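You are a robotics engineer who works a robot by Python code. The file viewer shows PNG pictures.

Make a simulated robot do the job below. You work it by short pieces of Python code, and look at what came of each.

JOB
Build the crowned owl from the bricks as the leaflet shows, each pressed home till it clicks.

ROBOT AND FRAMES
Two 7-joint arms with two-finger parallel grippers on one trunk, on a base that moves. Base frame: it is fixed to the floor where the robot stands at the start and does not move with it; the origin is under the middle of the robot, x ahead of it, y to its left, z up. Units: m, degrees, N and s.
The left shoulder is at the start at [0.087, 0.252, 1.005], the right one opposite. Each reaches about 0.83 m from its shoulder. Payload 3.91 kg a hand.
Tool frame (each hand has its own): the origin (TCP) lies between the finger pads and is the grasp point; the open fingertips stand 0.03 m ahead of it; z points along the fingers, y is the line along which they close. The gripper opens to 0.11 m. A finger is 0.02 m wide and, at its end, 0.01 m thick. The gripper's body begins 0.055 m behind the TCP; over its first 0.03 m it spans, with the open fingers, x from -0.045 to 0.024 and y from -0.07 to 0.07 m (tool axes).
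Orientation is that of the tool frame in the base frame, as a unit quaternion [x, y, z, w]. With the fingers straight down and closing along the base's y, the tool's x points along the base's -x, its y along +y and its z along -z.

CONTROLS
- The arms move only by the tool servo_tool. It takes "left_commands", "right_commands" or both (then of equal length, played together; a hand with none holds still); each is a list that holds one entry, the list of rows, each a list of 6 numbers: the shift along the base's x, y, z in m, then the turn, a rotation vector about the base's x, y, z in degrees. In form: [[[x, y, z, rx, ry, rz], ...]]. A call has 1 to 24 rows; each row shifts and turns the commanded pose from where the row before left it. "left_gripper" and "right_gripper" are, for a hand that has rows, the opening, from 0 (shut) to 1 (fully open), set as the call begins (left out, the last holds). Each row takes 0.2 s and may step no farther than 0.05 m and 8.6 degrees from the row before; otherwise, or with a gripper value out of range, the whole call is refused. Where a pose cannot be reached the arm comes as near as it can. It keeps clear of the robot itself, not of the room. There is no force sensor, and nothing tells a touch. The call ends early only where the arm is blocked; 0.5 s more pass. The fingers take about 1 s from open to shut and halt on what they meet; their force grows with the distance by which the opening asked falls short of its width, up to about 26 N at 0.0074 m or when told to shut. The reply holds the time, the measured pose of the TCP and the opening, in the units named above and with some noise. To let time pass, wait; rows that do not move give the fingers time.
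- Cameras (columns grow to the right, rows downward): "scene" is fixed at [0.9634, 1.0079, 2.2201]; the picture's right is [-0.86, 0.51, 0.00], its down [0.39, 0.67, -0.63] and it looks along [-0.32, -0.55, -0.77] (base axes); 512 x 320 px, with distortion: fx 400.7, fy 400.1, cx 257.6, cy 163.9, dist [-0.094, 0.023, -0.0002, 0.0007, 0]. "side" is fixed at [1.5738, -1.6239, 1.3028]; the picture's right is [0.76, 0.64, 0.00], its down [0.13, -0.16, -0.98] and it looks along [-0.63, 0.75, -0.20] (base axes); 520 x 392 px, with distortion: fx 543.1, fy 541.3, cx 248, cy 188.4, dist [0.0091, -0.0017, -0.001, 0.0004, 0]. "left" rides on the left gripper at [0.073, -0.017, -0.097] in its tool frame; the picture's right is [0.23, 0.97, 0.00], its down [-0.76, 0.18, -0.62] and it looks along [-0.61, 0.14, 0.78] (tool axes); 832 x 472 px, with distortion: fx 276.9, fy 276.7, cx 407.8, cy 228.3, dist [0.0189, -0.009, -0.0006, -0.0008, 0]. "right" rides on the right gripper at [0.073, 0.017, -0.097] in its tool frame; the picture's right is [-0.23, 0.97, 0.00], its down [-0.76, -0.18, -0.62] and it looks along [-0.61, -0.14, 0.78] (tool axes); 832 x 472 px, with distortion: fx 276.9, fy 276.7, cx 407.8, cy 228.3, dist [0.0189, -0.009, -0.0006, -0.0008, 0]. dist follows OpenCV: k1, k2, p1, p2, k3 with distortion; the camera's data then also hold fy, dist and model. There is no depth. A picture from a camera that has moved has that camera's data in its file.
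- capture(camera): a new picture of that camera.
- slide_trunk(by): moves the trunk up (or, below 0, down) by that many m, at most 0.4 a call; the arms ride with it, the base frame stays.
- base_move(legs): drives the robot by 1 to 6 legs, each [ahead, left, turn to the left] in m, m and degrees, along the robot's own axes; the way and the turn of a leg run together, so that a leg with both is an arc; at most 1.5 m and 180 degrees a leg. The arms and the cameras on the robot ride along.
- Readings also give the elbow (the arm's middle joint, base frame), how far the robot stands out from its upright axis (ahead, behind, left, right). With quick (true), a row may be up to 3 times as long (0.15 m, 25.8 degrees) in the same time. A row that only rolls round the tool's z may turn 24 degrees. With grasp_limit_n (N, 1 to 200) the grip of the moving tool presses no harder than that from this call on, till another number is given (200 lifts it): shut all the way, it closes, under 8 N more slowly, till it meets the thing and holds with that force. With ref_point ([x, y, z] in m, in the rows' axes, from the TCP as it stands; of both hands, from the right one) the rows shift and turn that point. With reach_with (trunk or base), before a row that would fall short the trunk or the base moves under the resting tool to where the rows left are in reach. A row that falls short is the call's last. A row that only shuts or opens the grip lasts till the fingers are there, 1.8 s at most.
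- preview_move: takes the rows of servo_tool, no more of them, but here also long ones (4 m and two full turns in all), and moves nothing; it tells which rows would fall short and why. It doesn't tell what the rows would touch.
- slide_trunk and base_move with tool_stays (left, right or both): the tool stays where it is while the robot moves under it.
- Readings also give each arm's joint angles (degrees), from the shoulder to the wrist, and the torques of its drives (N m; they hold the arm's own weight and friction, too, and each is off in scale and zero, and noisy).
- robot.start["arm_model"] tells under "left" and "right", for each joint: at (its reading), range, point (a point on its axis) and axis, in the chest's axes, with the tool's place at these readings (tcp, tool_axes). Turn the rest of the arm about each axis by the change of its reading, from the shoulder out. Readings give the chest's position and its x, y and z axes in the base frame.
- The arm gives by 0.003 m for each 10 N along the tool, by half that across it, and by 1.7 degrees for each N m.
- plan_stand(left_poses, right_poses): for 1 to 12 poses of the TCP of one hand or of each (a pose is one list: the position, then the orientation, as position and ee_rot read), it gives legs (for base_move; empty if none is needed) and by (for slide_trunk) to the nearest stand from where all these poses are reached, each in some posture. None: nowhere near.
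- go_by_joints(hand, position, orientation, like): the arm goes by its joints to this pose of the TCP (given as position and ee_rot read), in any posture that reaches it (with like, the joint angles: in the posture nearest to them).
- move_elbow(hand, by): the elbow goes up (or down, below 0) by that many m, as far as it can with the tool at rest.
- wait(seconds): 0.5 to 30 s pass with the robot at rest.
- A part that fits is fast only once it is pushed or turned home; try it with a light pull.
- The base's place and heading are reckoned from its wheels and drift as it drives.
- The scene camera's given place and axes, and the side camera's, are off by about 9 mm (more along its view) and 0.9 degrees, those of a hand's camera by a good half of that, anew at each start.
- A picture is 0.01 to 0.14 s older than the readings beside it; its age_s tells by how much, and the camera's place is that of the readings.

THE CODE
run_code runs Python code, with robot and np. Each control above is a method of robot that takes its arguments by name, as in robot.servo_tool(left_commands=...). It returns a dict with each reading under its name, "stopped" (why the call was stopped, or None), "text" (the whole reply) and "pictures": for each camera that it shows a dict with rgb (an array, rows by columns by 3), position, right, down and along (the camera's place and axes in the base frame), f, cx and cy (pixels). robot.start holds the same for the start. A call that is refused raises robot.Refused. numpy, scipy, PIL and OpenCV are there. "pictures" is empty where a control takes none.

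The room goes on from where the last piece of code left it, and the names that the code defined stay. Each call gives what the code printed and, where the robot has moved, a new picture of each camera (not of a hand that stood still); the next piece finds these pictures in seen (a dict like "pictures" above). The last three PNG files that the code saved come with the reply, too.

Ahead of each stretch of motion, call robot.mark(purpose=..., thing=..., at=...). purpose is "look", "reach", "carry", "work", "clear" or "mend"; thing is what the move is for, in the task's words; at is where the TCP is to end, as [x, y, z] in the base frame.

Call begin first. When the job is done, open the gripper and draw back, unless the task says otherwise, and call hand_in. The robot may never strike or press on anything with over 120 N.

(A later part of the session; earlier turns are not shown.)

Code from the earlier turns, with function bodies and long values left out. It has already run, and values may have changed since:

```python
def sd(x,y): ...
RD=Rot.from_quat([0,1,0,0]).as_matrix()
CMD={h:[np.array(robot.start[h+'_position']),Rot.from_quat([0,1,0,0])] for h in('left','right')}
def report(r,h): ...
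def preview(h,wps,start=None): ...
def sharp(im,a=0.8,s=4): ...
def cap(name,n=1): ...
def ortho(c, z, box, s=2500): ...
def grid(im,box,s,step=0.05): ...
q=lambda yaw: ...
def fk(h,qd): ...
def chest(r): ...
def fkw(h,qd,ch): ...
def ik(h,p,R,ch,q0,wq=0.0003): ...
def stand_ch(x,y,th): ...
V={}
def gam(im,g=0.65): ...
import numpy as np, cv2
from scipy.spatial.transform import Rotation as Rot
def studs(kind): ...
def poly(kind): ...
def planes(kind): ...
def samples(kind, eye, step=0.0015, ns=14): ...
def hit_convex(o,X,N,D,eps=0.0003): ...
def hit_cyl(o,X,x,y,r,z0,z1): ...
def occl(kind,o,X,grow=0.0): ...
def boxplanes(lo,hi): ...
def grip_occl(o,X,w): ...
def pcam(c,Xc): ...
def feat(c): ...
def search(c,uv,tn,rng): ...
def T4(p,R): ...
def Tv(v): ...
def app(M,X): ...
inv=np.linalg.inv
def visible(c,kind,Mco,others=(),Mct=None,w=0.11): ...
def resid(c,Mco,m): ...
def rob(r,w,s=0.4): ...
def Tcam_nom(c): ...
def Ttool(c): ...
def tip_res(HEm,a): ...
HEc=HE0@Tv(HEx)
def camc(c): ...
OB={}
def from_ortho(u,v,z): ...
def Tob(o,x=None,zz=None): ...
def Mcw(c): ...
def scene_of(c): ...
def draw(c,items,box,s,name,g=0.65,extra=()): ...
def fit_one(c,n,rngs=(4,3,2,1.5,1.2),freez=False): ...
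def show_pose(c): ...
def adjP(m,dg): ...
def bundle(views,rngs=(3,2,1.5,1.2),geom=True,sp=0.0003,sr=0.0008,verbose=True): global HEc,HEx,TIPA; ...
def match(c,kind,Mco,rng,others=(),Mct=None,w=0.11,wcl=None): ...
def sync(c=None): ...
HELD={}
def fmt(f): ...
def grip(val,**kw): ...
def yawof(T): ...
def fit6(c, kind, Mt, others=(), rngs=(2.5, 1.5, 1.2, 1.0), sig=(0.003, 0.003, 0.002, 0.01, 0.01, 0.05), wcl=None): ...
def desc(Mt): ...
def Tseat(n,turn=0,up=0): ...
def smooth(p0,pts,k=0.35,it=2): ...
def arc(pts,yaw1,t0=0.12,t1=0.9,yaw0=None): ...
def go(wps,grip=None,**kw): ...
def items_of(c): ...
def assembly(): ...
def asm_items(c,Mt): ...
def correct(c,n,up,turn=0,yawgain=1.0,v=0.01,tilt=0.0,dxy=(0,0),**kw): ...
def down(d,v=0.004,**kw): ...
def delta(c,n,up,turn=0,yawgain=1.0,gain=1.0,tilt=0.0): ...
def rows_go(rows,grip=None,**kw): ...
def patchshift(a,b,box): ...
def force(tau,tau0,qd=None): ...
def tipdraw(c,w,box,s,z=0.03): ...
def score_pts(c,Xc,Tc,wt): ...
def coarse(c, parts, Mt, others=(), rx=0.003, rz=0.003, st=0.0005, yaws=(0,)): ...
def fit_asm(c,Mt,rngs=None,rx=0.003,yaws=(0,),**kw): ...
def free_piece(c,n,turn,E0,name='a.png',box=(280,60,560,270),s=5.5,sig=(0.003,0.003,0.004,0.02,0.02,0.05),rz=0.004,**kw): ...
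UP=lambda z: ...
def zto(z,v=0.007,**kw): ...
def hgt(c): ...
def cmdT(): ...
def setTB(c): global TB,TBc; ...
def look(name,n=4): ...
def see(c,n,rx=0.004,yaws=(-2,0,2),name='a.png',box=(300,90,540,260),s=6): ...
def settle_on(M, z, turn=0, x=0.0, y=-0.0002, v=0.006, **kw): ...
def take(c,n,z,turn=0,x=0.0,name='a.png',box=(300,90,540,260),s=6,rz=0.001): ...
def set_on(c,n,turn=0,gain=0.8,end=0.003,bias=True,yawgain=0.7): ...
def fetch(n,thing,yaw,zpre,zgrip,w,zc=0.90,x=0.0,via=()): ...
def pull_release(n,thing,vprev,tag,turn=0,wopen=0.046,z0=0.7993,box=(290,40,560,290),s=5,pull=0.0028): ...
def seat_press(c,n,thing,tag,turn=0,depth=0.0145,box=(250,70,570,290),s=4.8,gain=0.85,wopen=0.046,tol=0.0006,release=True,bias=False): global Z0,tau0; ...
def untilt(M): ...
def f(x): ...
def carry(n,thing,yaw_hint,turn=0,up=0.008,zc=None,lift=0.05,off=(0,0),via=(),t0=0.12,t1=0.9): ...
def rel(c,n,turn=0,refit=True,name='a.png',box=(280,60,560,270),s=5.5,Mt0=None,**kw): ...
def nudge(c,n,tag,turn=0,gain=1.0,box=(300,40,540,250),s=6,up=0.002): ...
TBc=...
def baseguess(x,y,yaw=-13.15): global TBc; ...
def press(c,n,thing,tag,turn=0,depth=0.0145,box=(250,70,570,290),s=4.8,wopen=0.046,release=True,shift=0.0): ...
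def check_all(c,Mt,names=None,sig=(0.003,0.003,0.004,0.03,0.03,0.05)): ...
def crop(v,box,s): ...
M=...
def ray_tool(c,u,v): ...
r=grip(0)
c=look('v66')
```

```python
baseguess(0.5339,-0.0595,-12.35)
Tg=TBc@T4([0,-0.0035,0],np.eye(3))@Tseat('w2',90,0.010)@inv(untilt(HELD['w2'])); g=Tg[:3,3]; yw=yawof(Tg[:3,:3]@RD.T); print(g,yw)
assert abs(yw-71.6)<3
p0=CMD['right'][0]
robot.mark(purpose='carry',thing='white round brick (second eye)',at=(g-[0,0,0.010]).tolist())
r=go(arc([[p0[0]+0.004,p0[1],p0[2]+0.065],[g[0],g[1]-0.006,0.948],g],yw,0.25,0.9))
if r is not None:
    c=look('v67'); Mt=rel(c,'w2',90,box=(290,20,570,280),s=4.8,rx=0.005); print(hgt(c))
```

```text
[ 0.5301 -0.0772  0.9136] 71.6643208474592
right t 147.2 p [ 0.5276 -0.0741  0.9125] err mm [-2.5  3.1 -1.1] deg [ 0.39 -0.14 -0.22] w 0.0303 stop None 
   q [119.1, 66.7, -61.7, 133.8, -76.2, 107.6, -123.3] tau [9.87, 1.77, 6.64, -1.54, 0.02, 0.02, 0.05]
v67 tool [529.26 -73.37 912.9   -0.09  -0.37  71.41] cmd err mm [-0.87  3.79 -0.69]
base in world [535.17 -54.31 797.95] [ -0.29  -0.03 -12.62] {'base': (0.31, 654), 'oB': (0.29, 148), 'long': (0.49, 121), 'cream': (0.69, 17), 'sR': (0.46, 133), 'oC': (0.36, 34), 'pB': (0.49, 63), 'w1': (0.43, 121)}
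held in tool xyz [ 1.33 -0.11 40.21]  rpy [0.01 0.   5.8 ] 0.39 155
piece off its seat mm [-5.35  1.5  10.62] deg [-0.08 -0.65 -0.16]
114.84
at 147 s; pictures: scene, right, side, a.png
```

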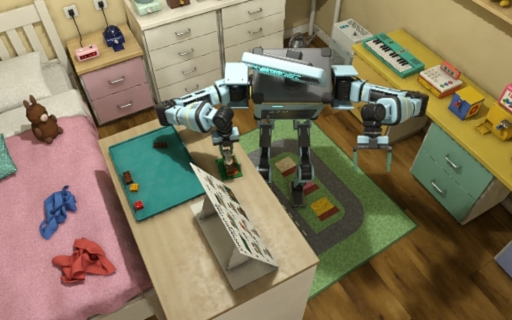

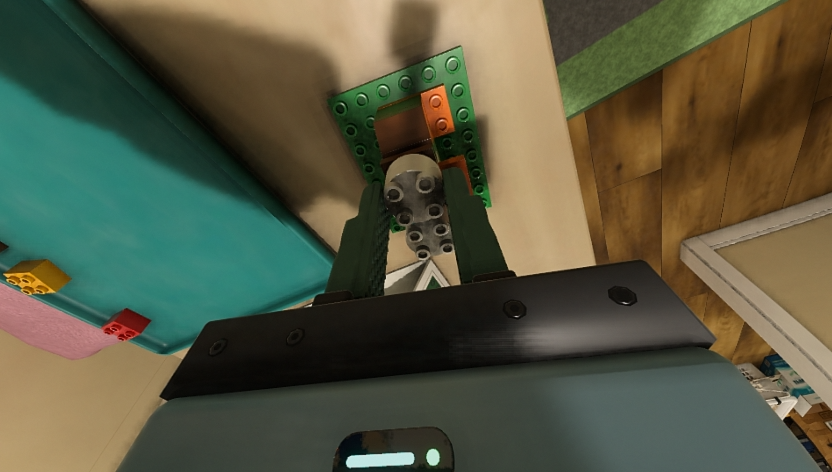

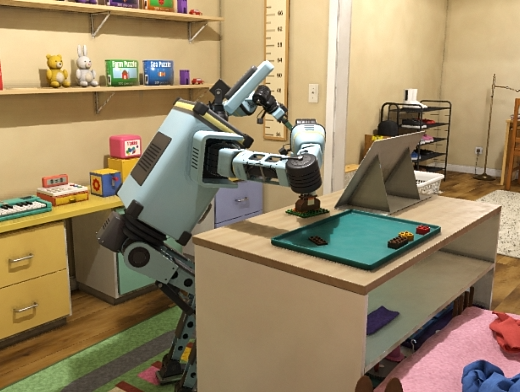

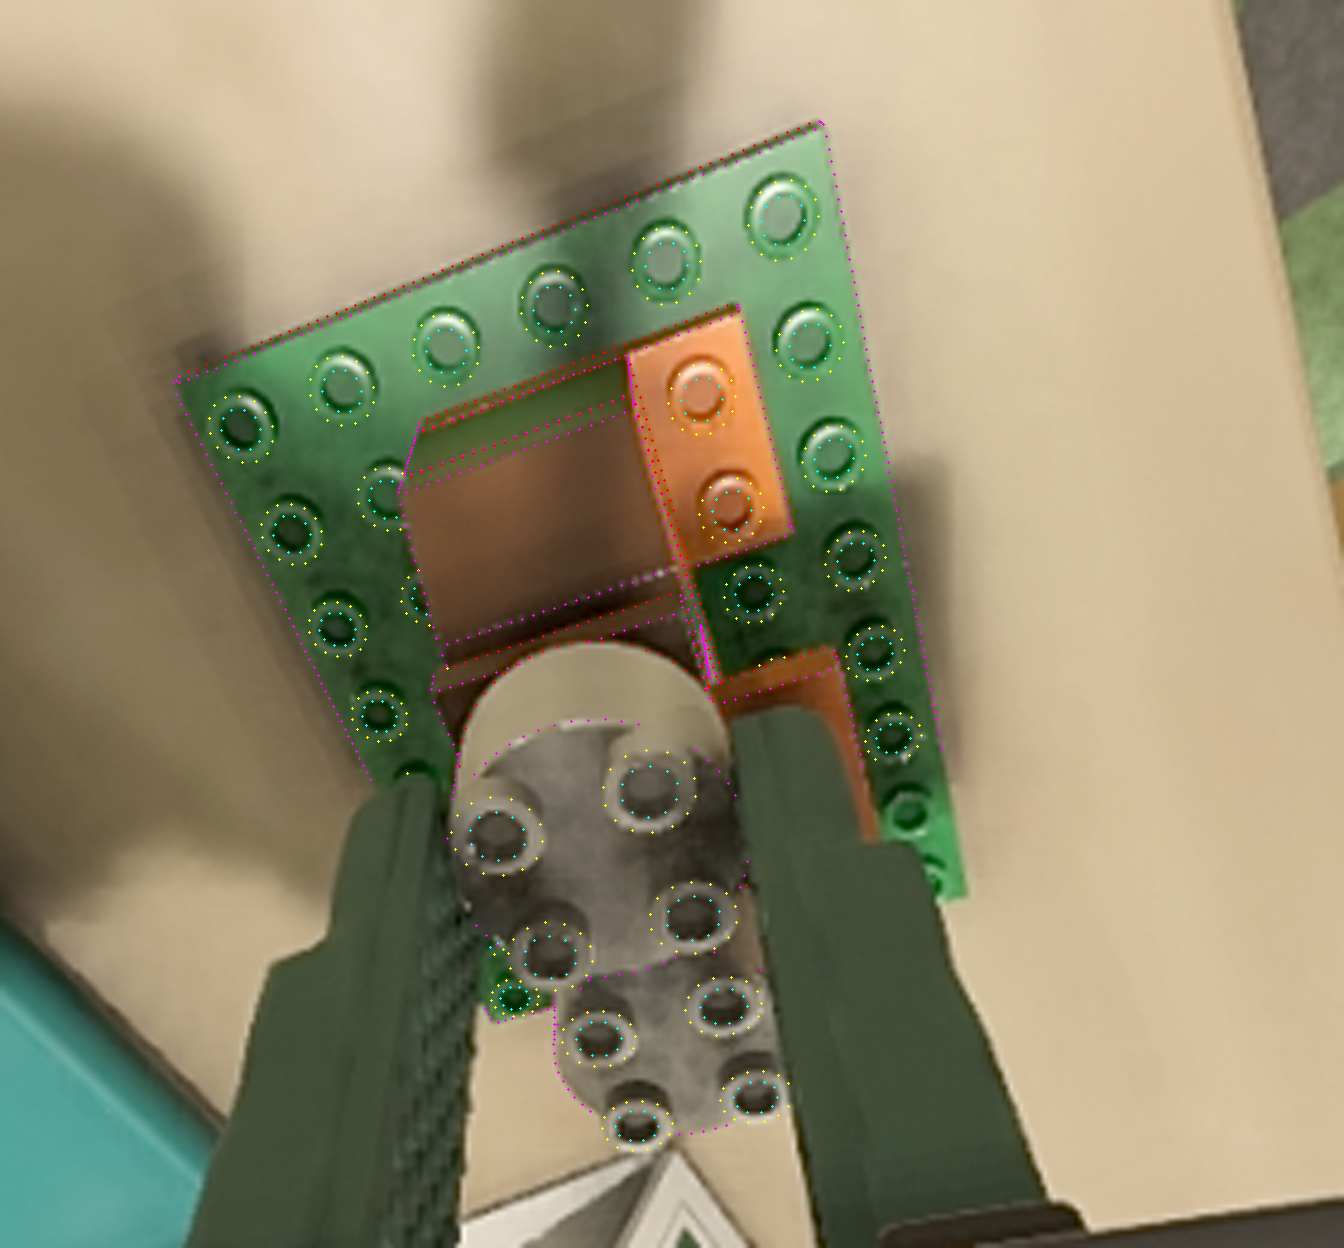

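```python
TB=Ttool(c)@Mt
c=seat_press(c,'w2','white round brick (second eye)','v68',turn=90,depth=0.014,box=(300,20,560,280),s=4.8,gain=0.97,wopen=0.046,tol=0.0007)
```

```text
shift [ 2.55  4.72 -5.14] [-0.    0.    0.11]
right t 148.0 p [ 0.5308 -0.0686  0.9064] err mm [-1.9  3.8 -0. ] deg [ 0.23 -0.12 -0.33] w 0.0303 stop None 
   q [118.1, 66.4, -62.1, 133.1, -77.6, 107.2, -124.1] tau [9.44, 1.91, 5.54, -1.45, -0.11, -0.05, -0.01]
v68s tool [532.57 -70.08 907.5   -0.19  -0.27  71.42] cmd err mm [-0.11  2.35  1.05]
base in world [536.18 -55.6  798.58] [ -0.46  -0.06 -12.6 ] {'base': (0.31, 664), 'oB': (0.29, 151), 'long': (0.43, 118), 'cream': (0.77, 18), 'sR': (0.45, 135), 'oC': (0.43, 36), 'pB': (0.45, 80), 'w1': (0.37, 115)}
held in tool xyz [ 1.32 -0.12 40.22]  rpy [ 0.01 -0.    5.81] 0.42 159
piece off its seat mm [-0.62  0.16  4.57] deg [-0.15 -0.72 -0.17]
set: 108.8 [-0.3 -0.6  3.4]
right t 149.3 p [ 0.5316 -0.0693  0.9011] err mm [-1.1  3.1  8.7] deg [ 0.36 -0.3  -0.42] w 0.0305 stop None 
   q [117.1, 66.7, -62.3, 133.3, -78.8, 106.5, -124.4] tau [3.4, 1.58, 0.87, -0.35, -0.3, -0.5, 0.07]
v68h tool [532.35 -69.34 902.7   -0.17  -0.51  71.34] cmd err mm [-0.33  3.09 10.25]
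base in world [535.87 -54.74 799.04] [ -0.3    0.   -12.69] {'base': (0.34, 665), 'oB': (0.3, 151), 'long': (0.47, 119), 'cream': (0.79, 18), 'sR': (0.51, 134), 'oC': (0.42, 33), 'pB': (0.52, 70), 'w1': (0.39, 130)}
held in tool xyz [ 0.82 -0.35 40.11]  rpy [0.01 0.17 6.03] 0.43 156
piece off its seat mm [ 0.14 -0.18 -0.55] deg [-0.21 -0.62  0.05]
pressed: 103.58 travel 5.22 [ 0.3 -2.7 23.6]
right t 150.1 p [ 0.5316 -0.0706  0.9041] err mm [-1.1  1.8 -1. ] deg [ 0.16 -0.03  0.15] w 0.0305 stop None 
   q [117.4, 66.4, -61.8, 133.1, -77.9, 107.2, -124.6] tau [10.97, 1.26, 6.64, -1.82, 0.02, 0.14, 0.06]
v68p tool [531.54 -70.56 905.54  -0.01  -0.1   71.83] cmd err mm [-1.14  1.87  0.4 ]
base in world [534.65 -56.35 802.12] [ -0.43   0.08 -12.35] {'base': (0.34, 649), 'oB': (0.32, 148), 'long': (0.45, 120), 'cream': (0.78, 17), 'sR': (0.48, 132), 'oC': (0.45, 32), 'pB': (0.47, 81), 'w1': (0.45, 131)}
held in tool xyz [ 0.62 -0.4  40.11]  rpy [-0.01  0.12  5.86] 0.41 141
piece off its seat mm [ 0.39 -0.26 -0.8 ] deg [-0.12 -0.41  0.04]
pull: tool over base 103.31 was 103.58 [-0.4  0.3 -2. ]
right t 150.7 p [ 0.531  -0.0685  0.9019] err mm [-1.7  3.9 -0.4] deg [ 0.16 -0.03  0.08] w 0.0305 stop None 
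   q [117.0, 66.5, -62.0, 133.2, -78.4, 106.9, -124.7] tau [10.23, 2.26, 6.23, -1.38, -0.06, -0.04, 0.05]
right t 151.2 p [ 0.531  -0.0685  0.902 ] err mm [-1.7  3.9 -0.3] deg [ 0.16 -0.03  0.08] w 0.0463 stop None 
   q [117.1, 66.5, -62.0, 133.3, -78.4, 106.9, -124.7] tau [10.59, 1.8, 6.26, -1.73, 0.08, 0.08, -0.01]
v68r tool [531.98 -69.28 902.65  -0.11  -0.09  71.76] cmd err mm [-0.7   3.15  0.32]
base in world [535.23 -55.01 799.03] [ -0.34   0.07 -12.4 ] {'base': (0.33, 710), 'oB': (0.31, 148), 'long': (0.51, 143), 'cream': (0.67, 18), 'sR': (0.48, 135), 'sL': (0.51, 33), 'oC': (0.49, 48), 'pB': (0.52, 142), 'w1': (0.39, 163)}
piece in tool xyz [ 1.33 -0.23 39.29]  rpy [-0.15  0.44  5.71] | off its seat mm [-0.31  0.02  0.24] deg [-0.34  0.02 -0.13] 0.35 177
103.54
TB [ 0.5352 -0.055   0.7988] -12.4 in cmd frame [ 0.5357 -0.0583  0.7987] -12.38
at 151 s; pictures: scene, right, side, b.png, a.png
```

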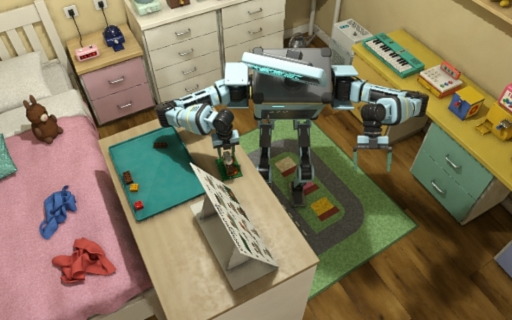

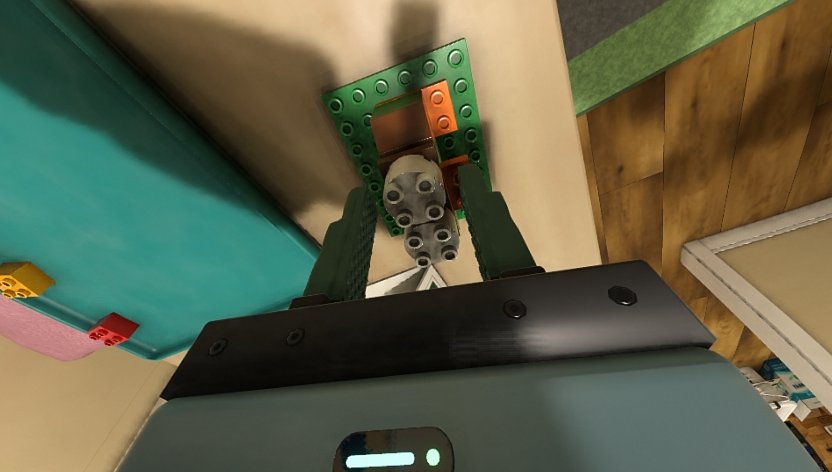

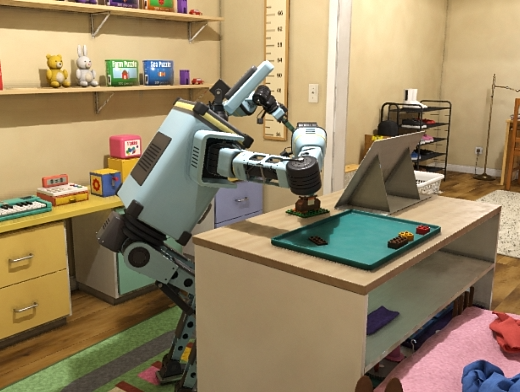

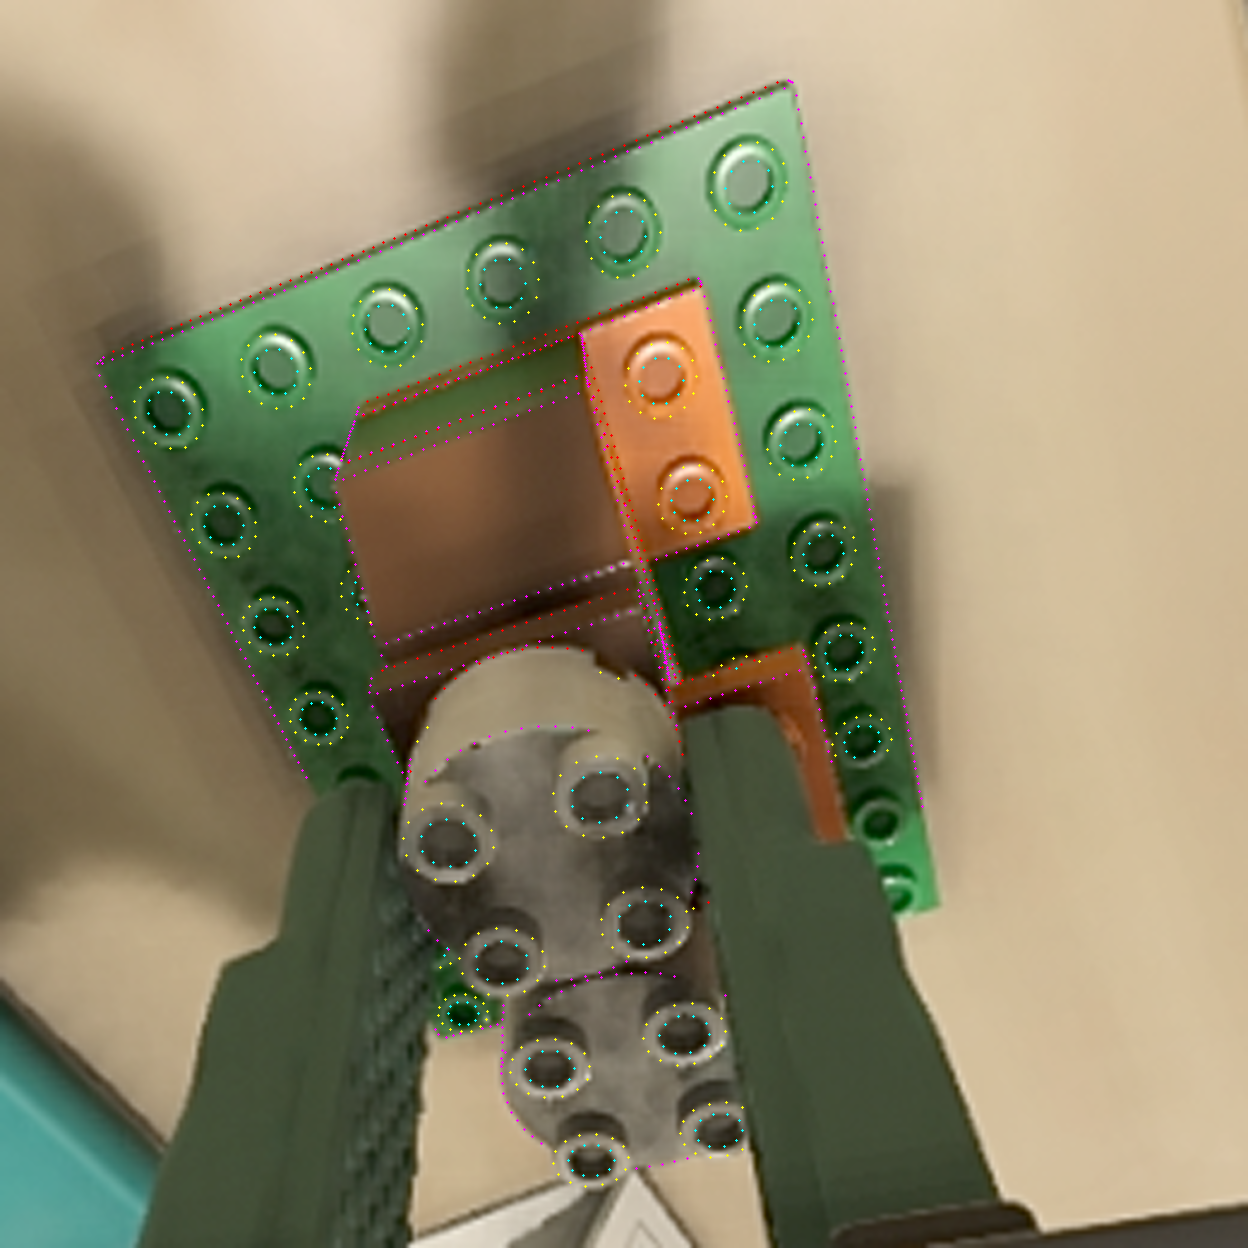

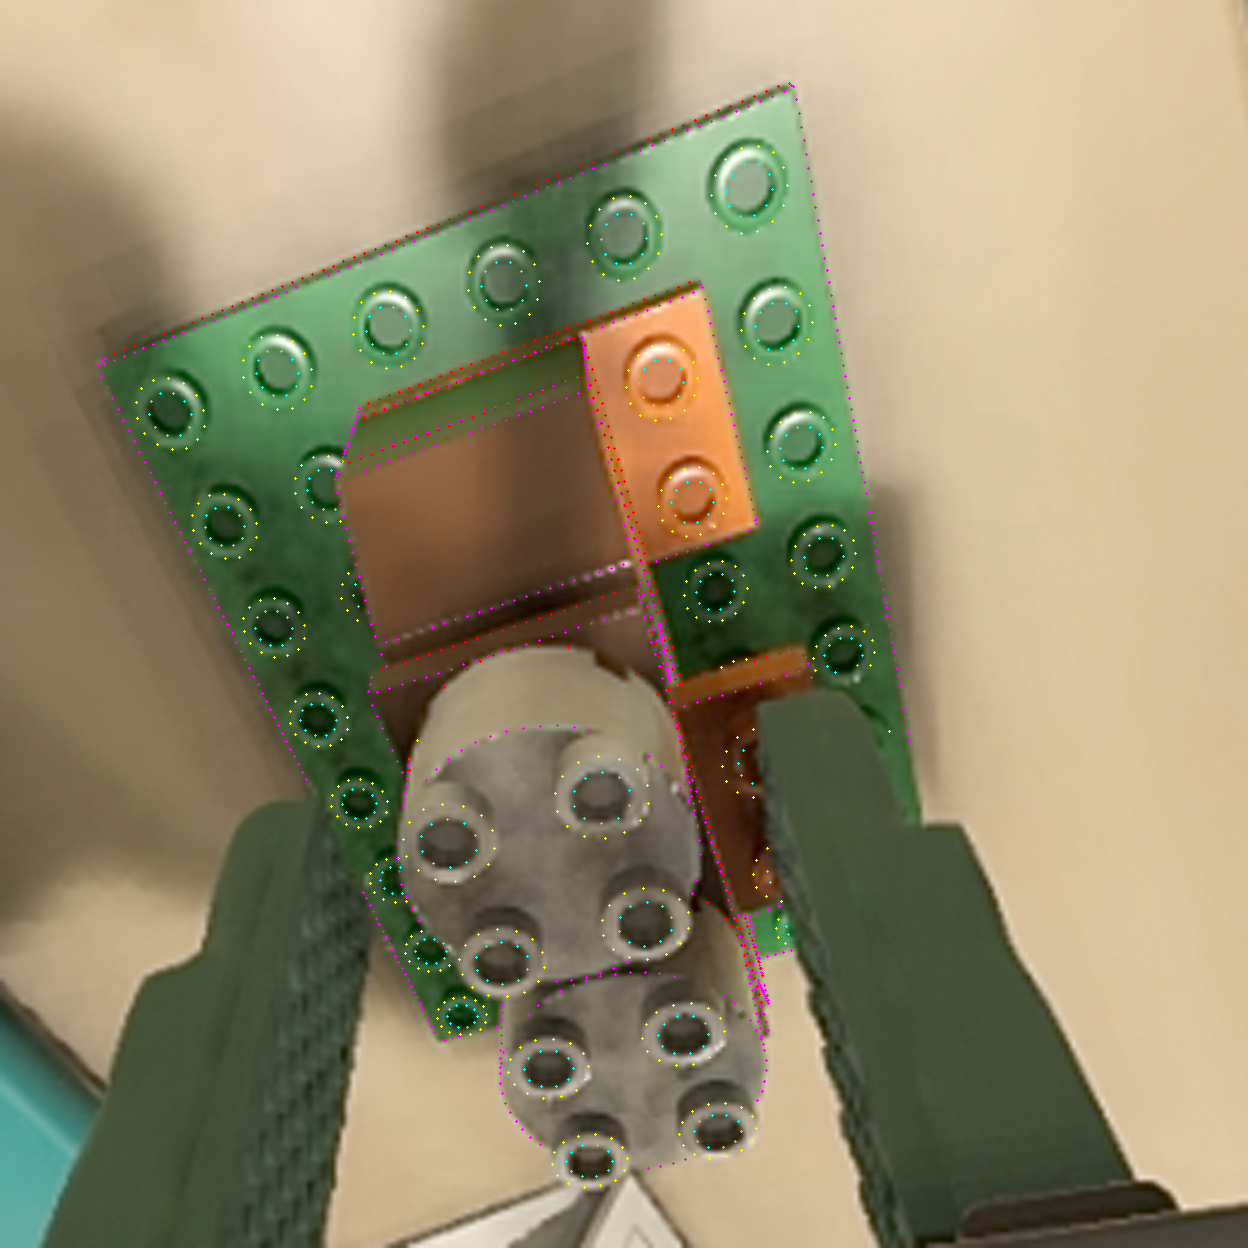

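```python
see(V['v57'],'pA',rx=0.005,name=None)
OB['pA']['x'][:2]+=[0.0015,-0.003]
r=fetch('pA','brown 2x4 plate (step 9)',np.degrees(OB['pA']['x'][2])-90,0.853,0.839,0.046,zc=0.962)
if r is not None:
    c=look('v69'); OB['pA']['x'][:2]-=[0.0015,-0.003]
    M=see(c,'pA',rx=0.006,box=(280,70,540,290),s=5)
```

```text
pA in tool xyz [ 83.   -27.61  48.28]  rpy [-0.04 -0.03 68.36] 0.28 183 | world [ 753.3 -339.6  804.5] 58.93
right t 155.2 p [ 0.7534 -0.3392  0.8523] err mm [-1.4  3.4 -0.7] deg [-0.19  0.17 -0.25] w 0.0463 stop None 
   q [109.1, 118.7, -74.6, 112.5, -82.5, 88.0, -94.5] tau [0.16, 5.22, 7.95, -0.98, 0.0, 0.07, -0.01]
v69 tool [ 753.26 -340.45  853.52   -0.24    0.04  -31.25] cmd err mm [-1.54  2.17  0.52]
pA in tool xyz [ 0.75 -0.67 48.22]  rpy [-0.06 -0.24 90.16] 0.31 379 | world [ 752.1 -340.8  805.3] 58.91
at 155 s; pictures: scene, right, side, a.png
```

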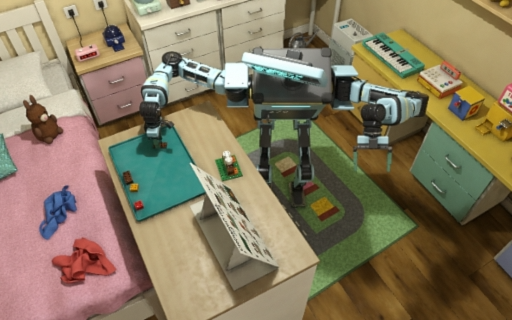

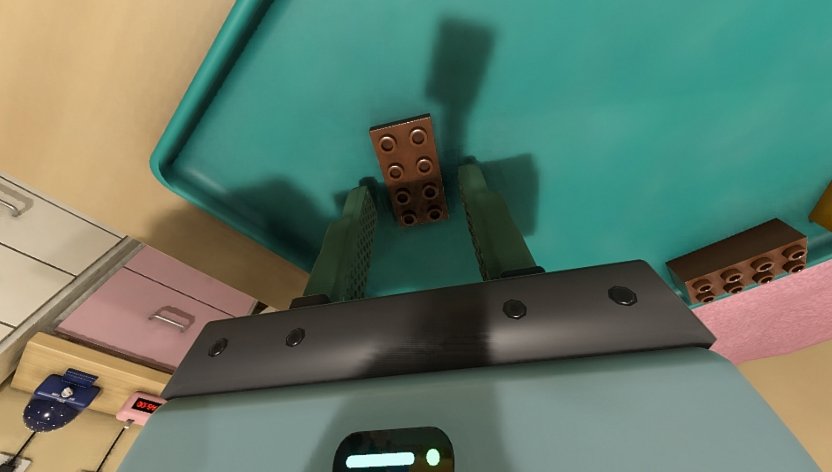

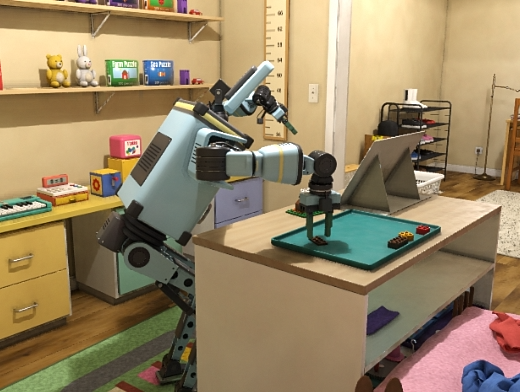

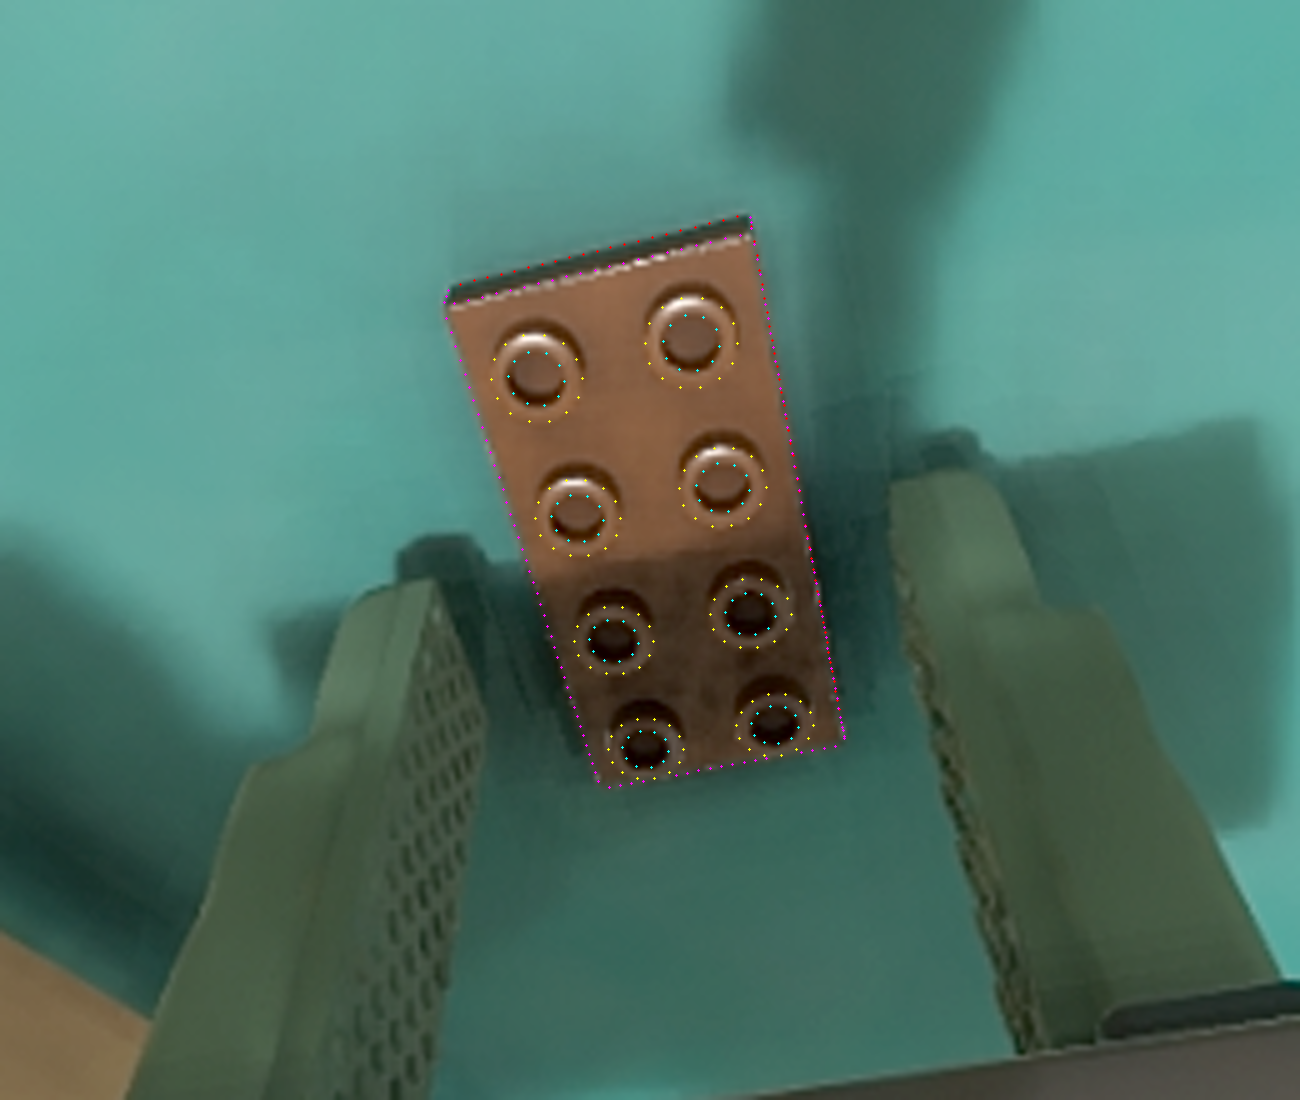

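```python
r=settle_on(M,0.0331,turn=90,x=0.0005)
r=grip(0)
c=look('v70'); take(c,'pA',0.0335,turn=90,box=(300,90,520,280),s=6)
```

```text
step [ -0.45  -0.27 -15.12] 0.26
right t 156.3 p [ 0.7538 -0.3401  0.8368] err mm [-0.5  2.8 -1.1] deg [-0.11  0.03 -0.4 ] w 0.0463 stop None 
   q [108.5, 118.6, -76.9, 112.8, -83.3, 85.3, -94.5] tau [-0.11, 5.48, 7.72, -1.01, -0.02, -0.03, 0.01]
right t 157.1 p [ 0.7538 -0.3401  0.8368] err mm [-0.5  2.8 -1.1] deg [-0.11  0.03  0.18] w 0.0308 stop None 
   q [108.4, 118.6, -76.9, 112.8, -83.3, 85.2, -95.0] tau [-0.27, 5.8, 7.8, -1.29, 0.01, 0.08, 0.02]
v70 tool [ 752.   -340.42  838.14   -0.32   -0.03  -30.7 ] cmd err mm [-2.34  2.48  0.26]
held pA in tool xyz [ 0.43 -0.42 33.46]  rpy [-0.22  0.09 89.61] 0.3 362
at 157 s; pictures: scene, right, side, a.png
```

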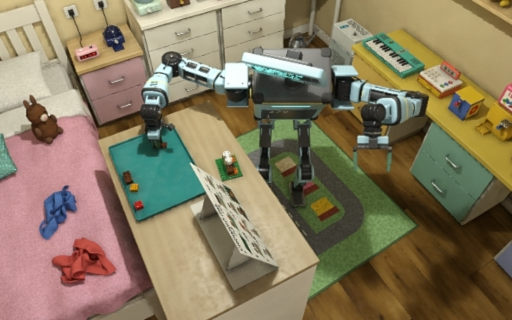

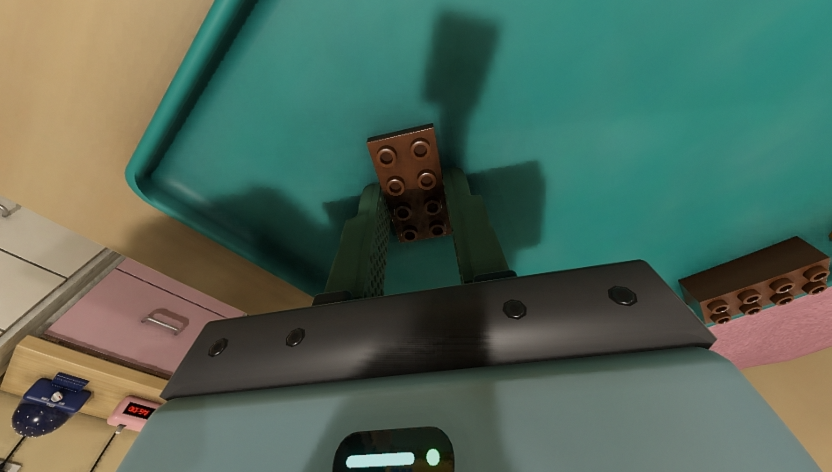

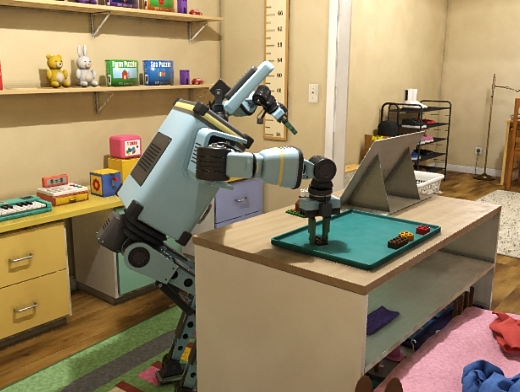

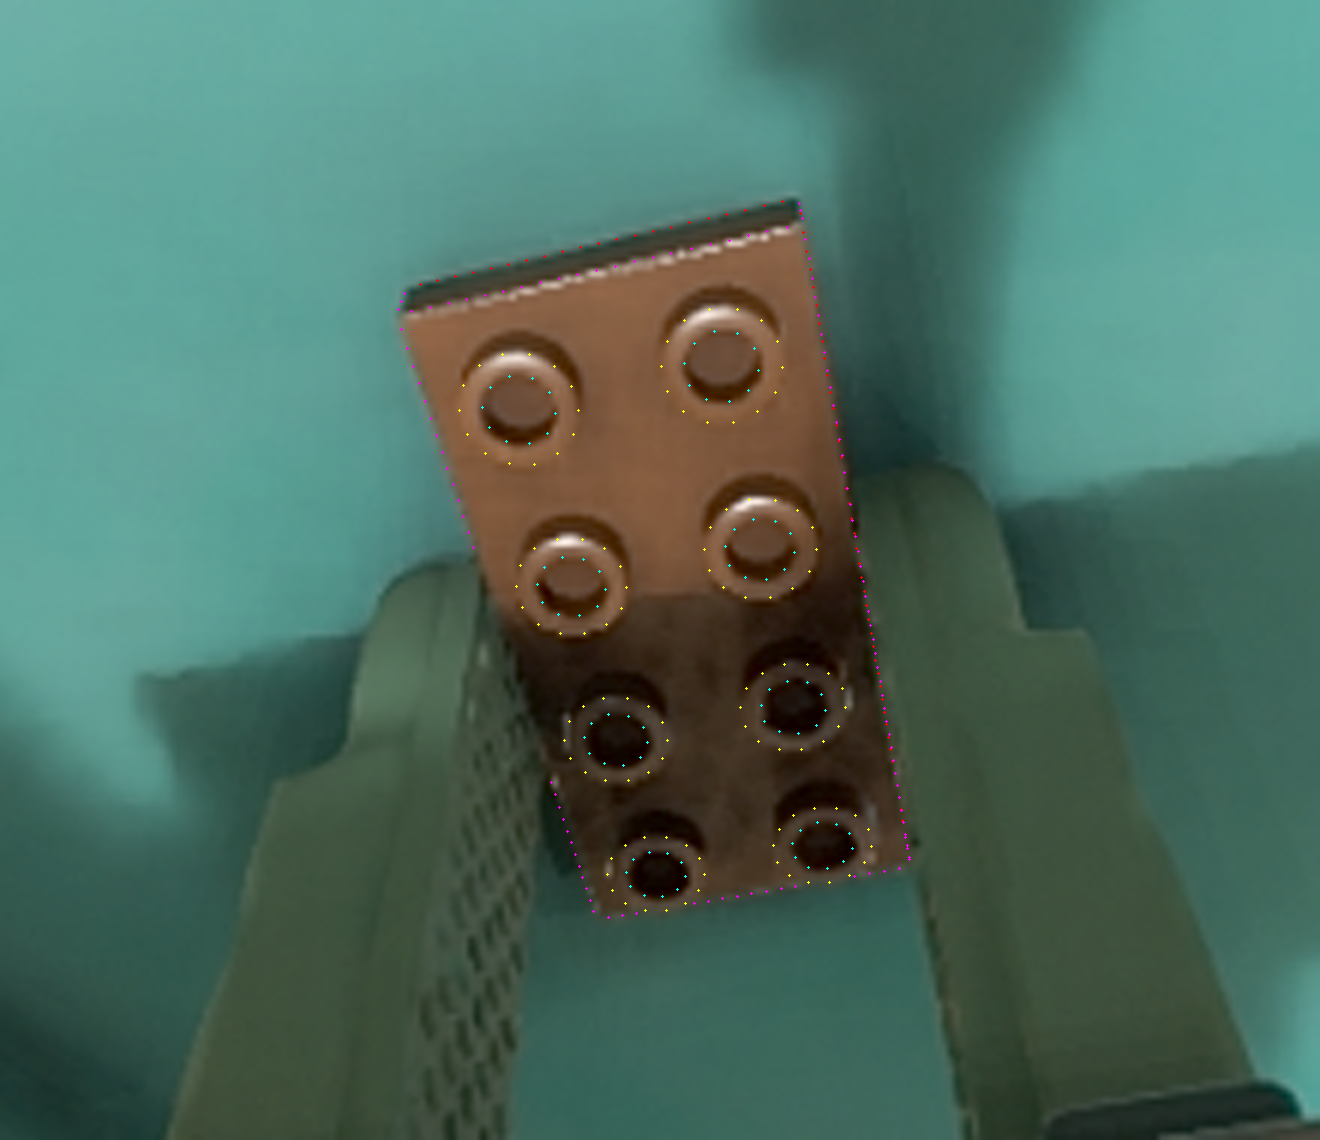

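```python
baseguess(0.5340,-0.0607,-12.35)
r=carry('pA','brown 2x4 plate (step 9)',-102,turn=0,up=0.010,lift=0.075,zc=0.957)
if r is not None:
    c=look('v71'); Mt=rel(c,'pA',0,box=(290,30,540,280),s=5,rx=0.005); print(hgt(c))
```

```text
to [ 0.5343 -0.0612  0.9261] -101.96 over 0.957
right t 160.2 p [ 0.5326 -0.0591  0.924 ] err mm [-1.7  2.1 -2.1] deg [-0.18 -0.14  0.03] w 0.0308 stop None 
   q [122.2, 64.0, -63.6, 129.8, -75.6, 109.0, 49.4] tau [10.51, 1.29, 6.53, -1.52, -0.09, -0.02, -0.04]
v71 tool [ 533.33  -57.23  925.47   -0.09   -0.03 -102.06] cmd err mm [-0.99  3.98 -0.59]
base in world [533.23 -55.17 798.26] [  0.17   0.32 -12.21] {'base': (0.4, 752), 'oA': (0.37, 125), 'long': (0.27, 73), 'cream': (0.43, 23), 'sR': (0.32, 12), 'sL': (0.31, 113), 'oC': (0.39, 85), 'pB': (0.45, 135), 'w1': (0.52, 59), 'w2': (0.71, 9)}
held in tool xyz [ 0.49 -0.36 33.52]  rpy [ 0.08  0.04 89.58] 0.37 355
piece off its seat mm [-0.4  -1.24 10.49] deg [-0.13 -0.19 -0.26]
127.21
at 160 s; pictures: scene, right, side, a.png
```

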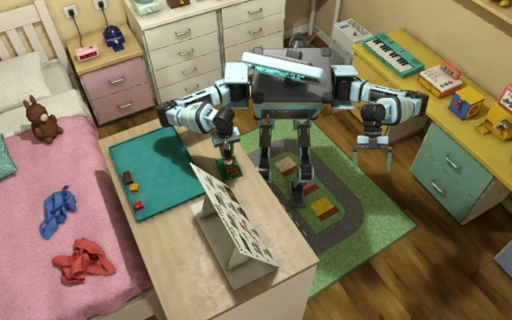

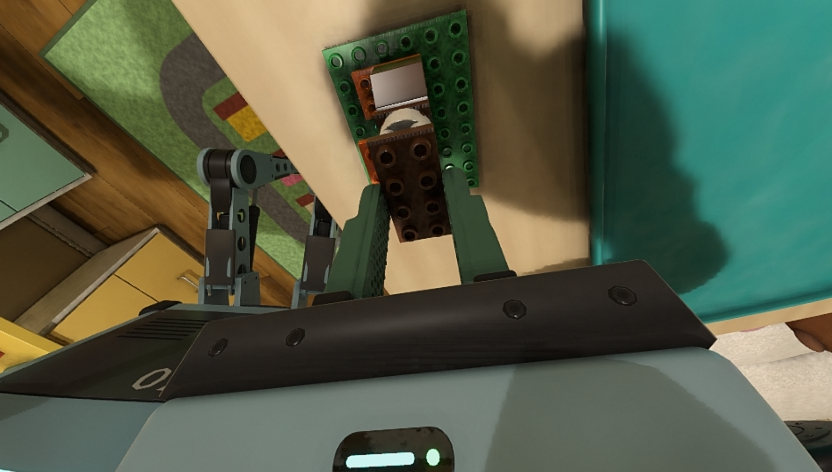

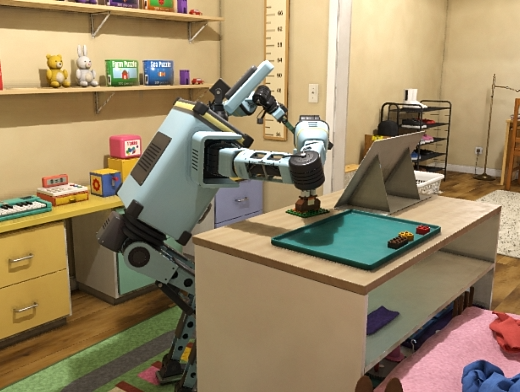

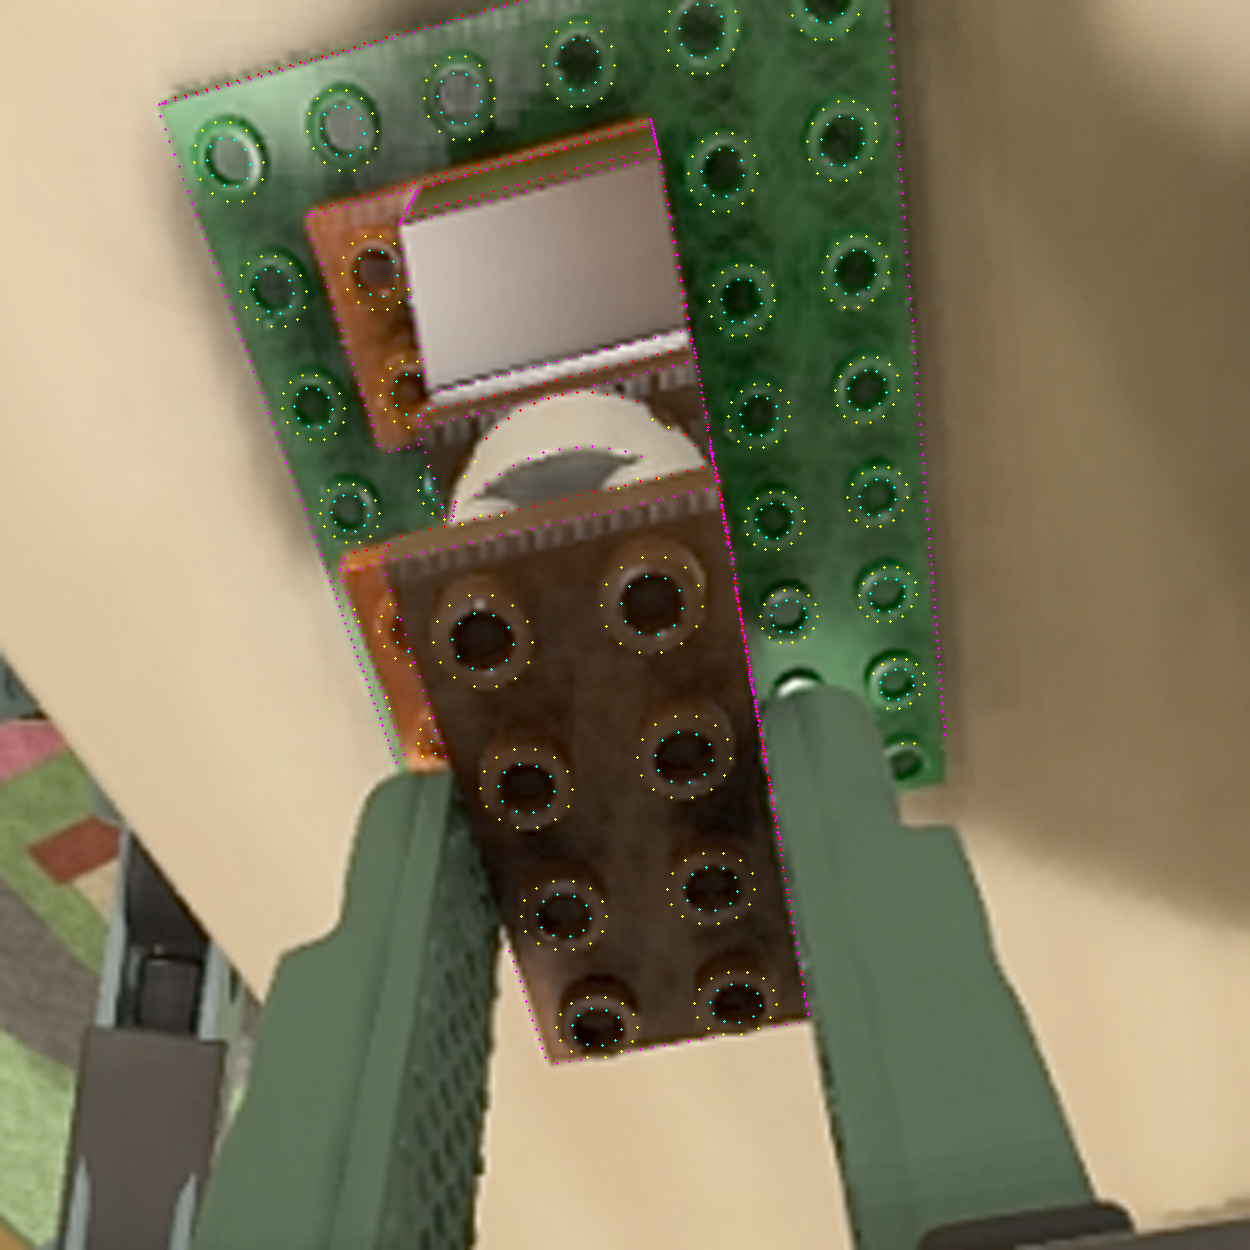

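```python
TB=Ttool(c)@Mt
c=seat_press(c,'pA','brown 2x4 plate (step 9)','v72',turn=0,depth=0.019,box=(290,20,540,280),s=4.8,gain=0.9,wopen=0.046,tol=0.0007,release=False)
def held_free(c,n,turn):
    Mt=c['Mt']; oth=[(k,inv(HEc)@Mt@T) for _,k,T in assembly()]
    f=fit6(c,OB[n]['k'],HELD[n],oth,rngs=(2,1.5,1.2,1.0),sig=(0.003,0.003,0.004,0.03,0.03,0.05)); E=inv(Mt@Tseat(n,turn))@f[0]
    print('free fit',desc(f[0]),'| off seat',(E[:3,3]*1e3).round(2),Rot.from_matrix(E[:3,:3]).as_euler('xyz',degrees=True).round(2),round(f[1],2),f[2]); return f[0]
H=held_free(c,'pA',0)
```

```text
shift [ 0.57  1.03 -4.99] [0.   0.   0.19]
right t 161.0 p [ 0.5338 -0.0571  0.9166] err mm [-1.1  3.1 -2.5] deg [-0.18 -0.14 -0.16] w 0.0308 stop None 
   q [121.2, 64.1, -63.9, 130.0, -76.6, 108.3, 49.0] tau [10.64, 1.62, 6.4, -1.35, -0.07, -0.01, 0.02]
v72s tool [ 533.37  -57.53  918.23   -0.     -0.18 -102.01] cmd err mm [-1.52  2.64 -0.84]
base in world [533.03 -57.   797.85] [  0.17   0.3  -12.32] {'base': (0.42, 710), 'oA': (0.34, 130), 'long': (0.41, 73), 'cream': (0.54, 17), 'sR': (0.58, 7), 'sL': (0.34, 107), 'oC': (0.46, 76), 'pB': (0.49, 121), 'w1': (0.48, 39), 'w2': (0.61, 10)}
held in tool xyz [ 0.52 -0.34 33.5 ]  rpy [ 0.08  0.04 89.6 ] 0.4 356
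piece off its seat mm [-0.35  0.22  3.68] deg [-0.26 -0.26 -0.1 ]
set: 120.38 [0.1 0.2 0.2]
right t 162.7 p [ 0.533  -0.0573  0.9091] err mm [-1.9  2.9  9. ] deg [ 0.29 -0.36 -0.41] w 0.0311 stop None 
   q [119.8, 64.6, -64.1, 130.7, -78.4, 107.2, 48.8] tau [2.87, 0.88, -0.24, -0.01, -0.02, -0.35, -0.01]
v72h tool [ 532.59  -56.45  911.62    0.11    0.36 -102.06] cmd err mm [-2.31  3.72 11.55]
base in world [532.4  -55.75 799.59] [  0.16   0.24 -12.16] {'base': (0.43, 704), 'oA': (0.36, 125), 'long': (0.3, 76), 'cream': (0.38, 11), 'sR': (0.4, 10), 'sL': (0.28, 112), 'oC': (0.42, 73), 'pB': (0.53, 119), 'w1': (0.62, 29), 'w2': (0.73, 21)}
held in tool xyz [ 0.86 -0.31 33.48]  rpy [-0.03  0.01 89.55] 0.48 280
piece off its seat mm [-0.25  0.65 -4.64] deg [ 0.17 -0.34 -0.35]
pressed: 112.03 travel 8.35 [ 1.1 -1.  25.6]
stop before the pull
free fit in tool xyz [ 2.38 -0.37 29.82]  rpy [ 0.77  0.19 89.6 ] | off seat [-0.34  2.15 -0.98] [ 0.97 -0.16 -0.3 ] 0.46 304
at 163 s; pictures: scene, right, side, a.png, b.png
```

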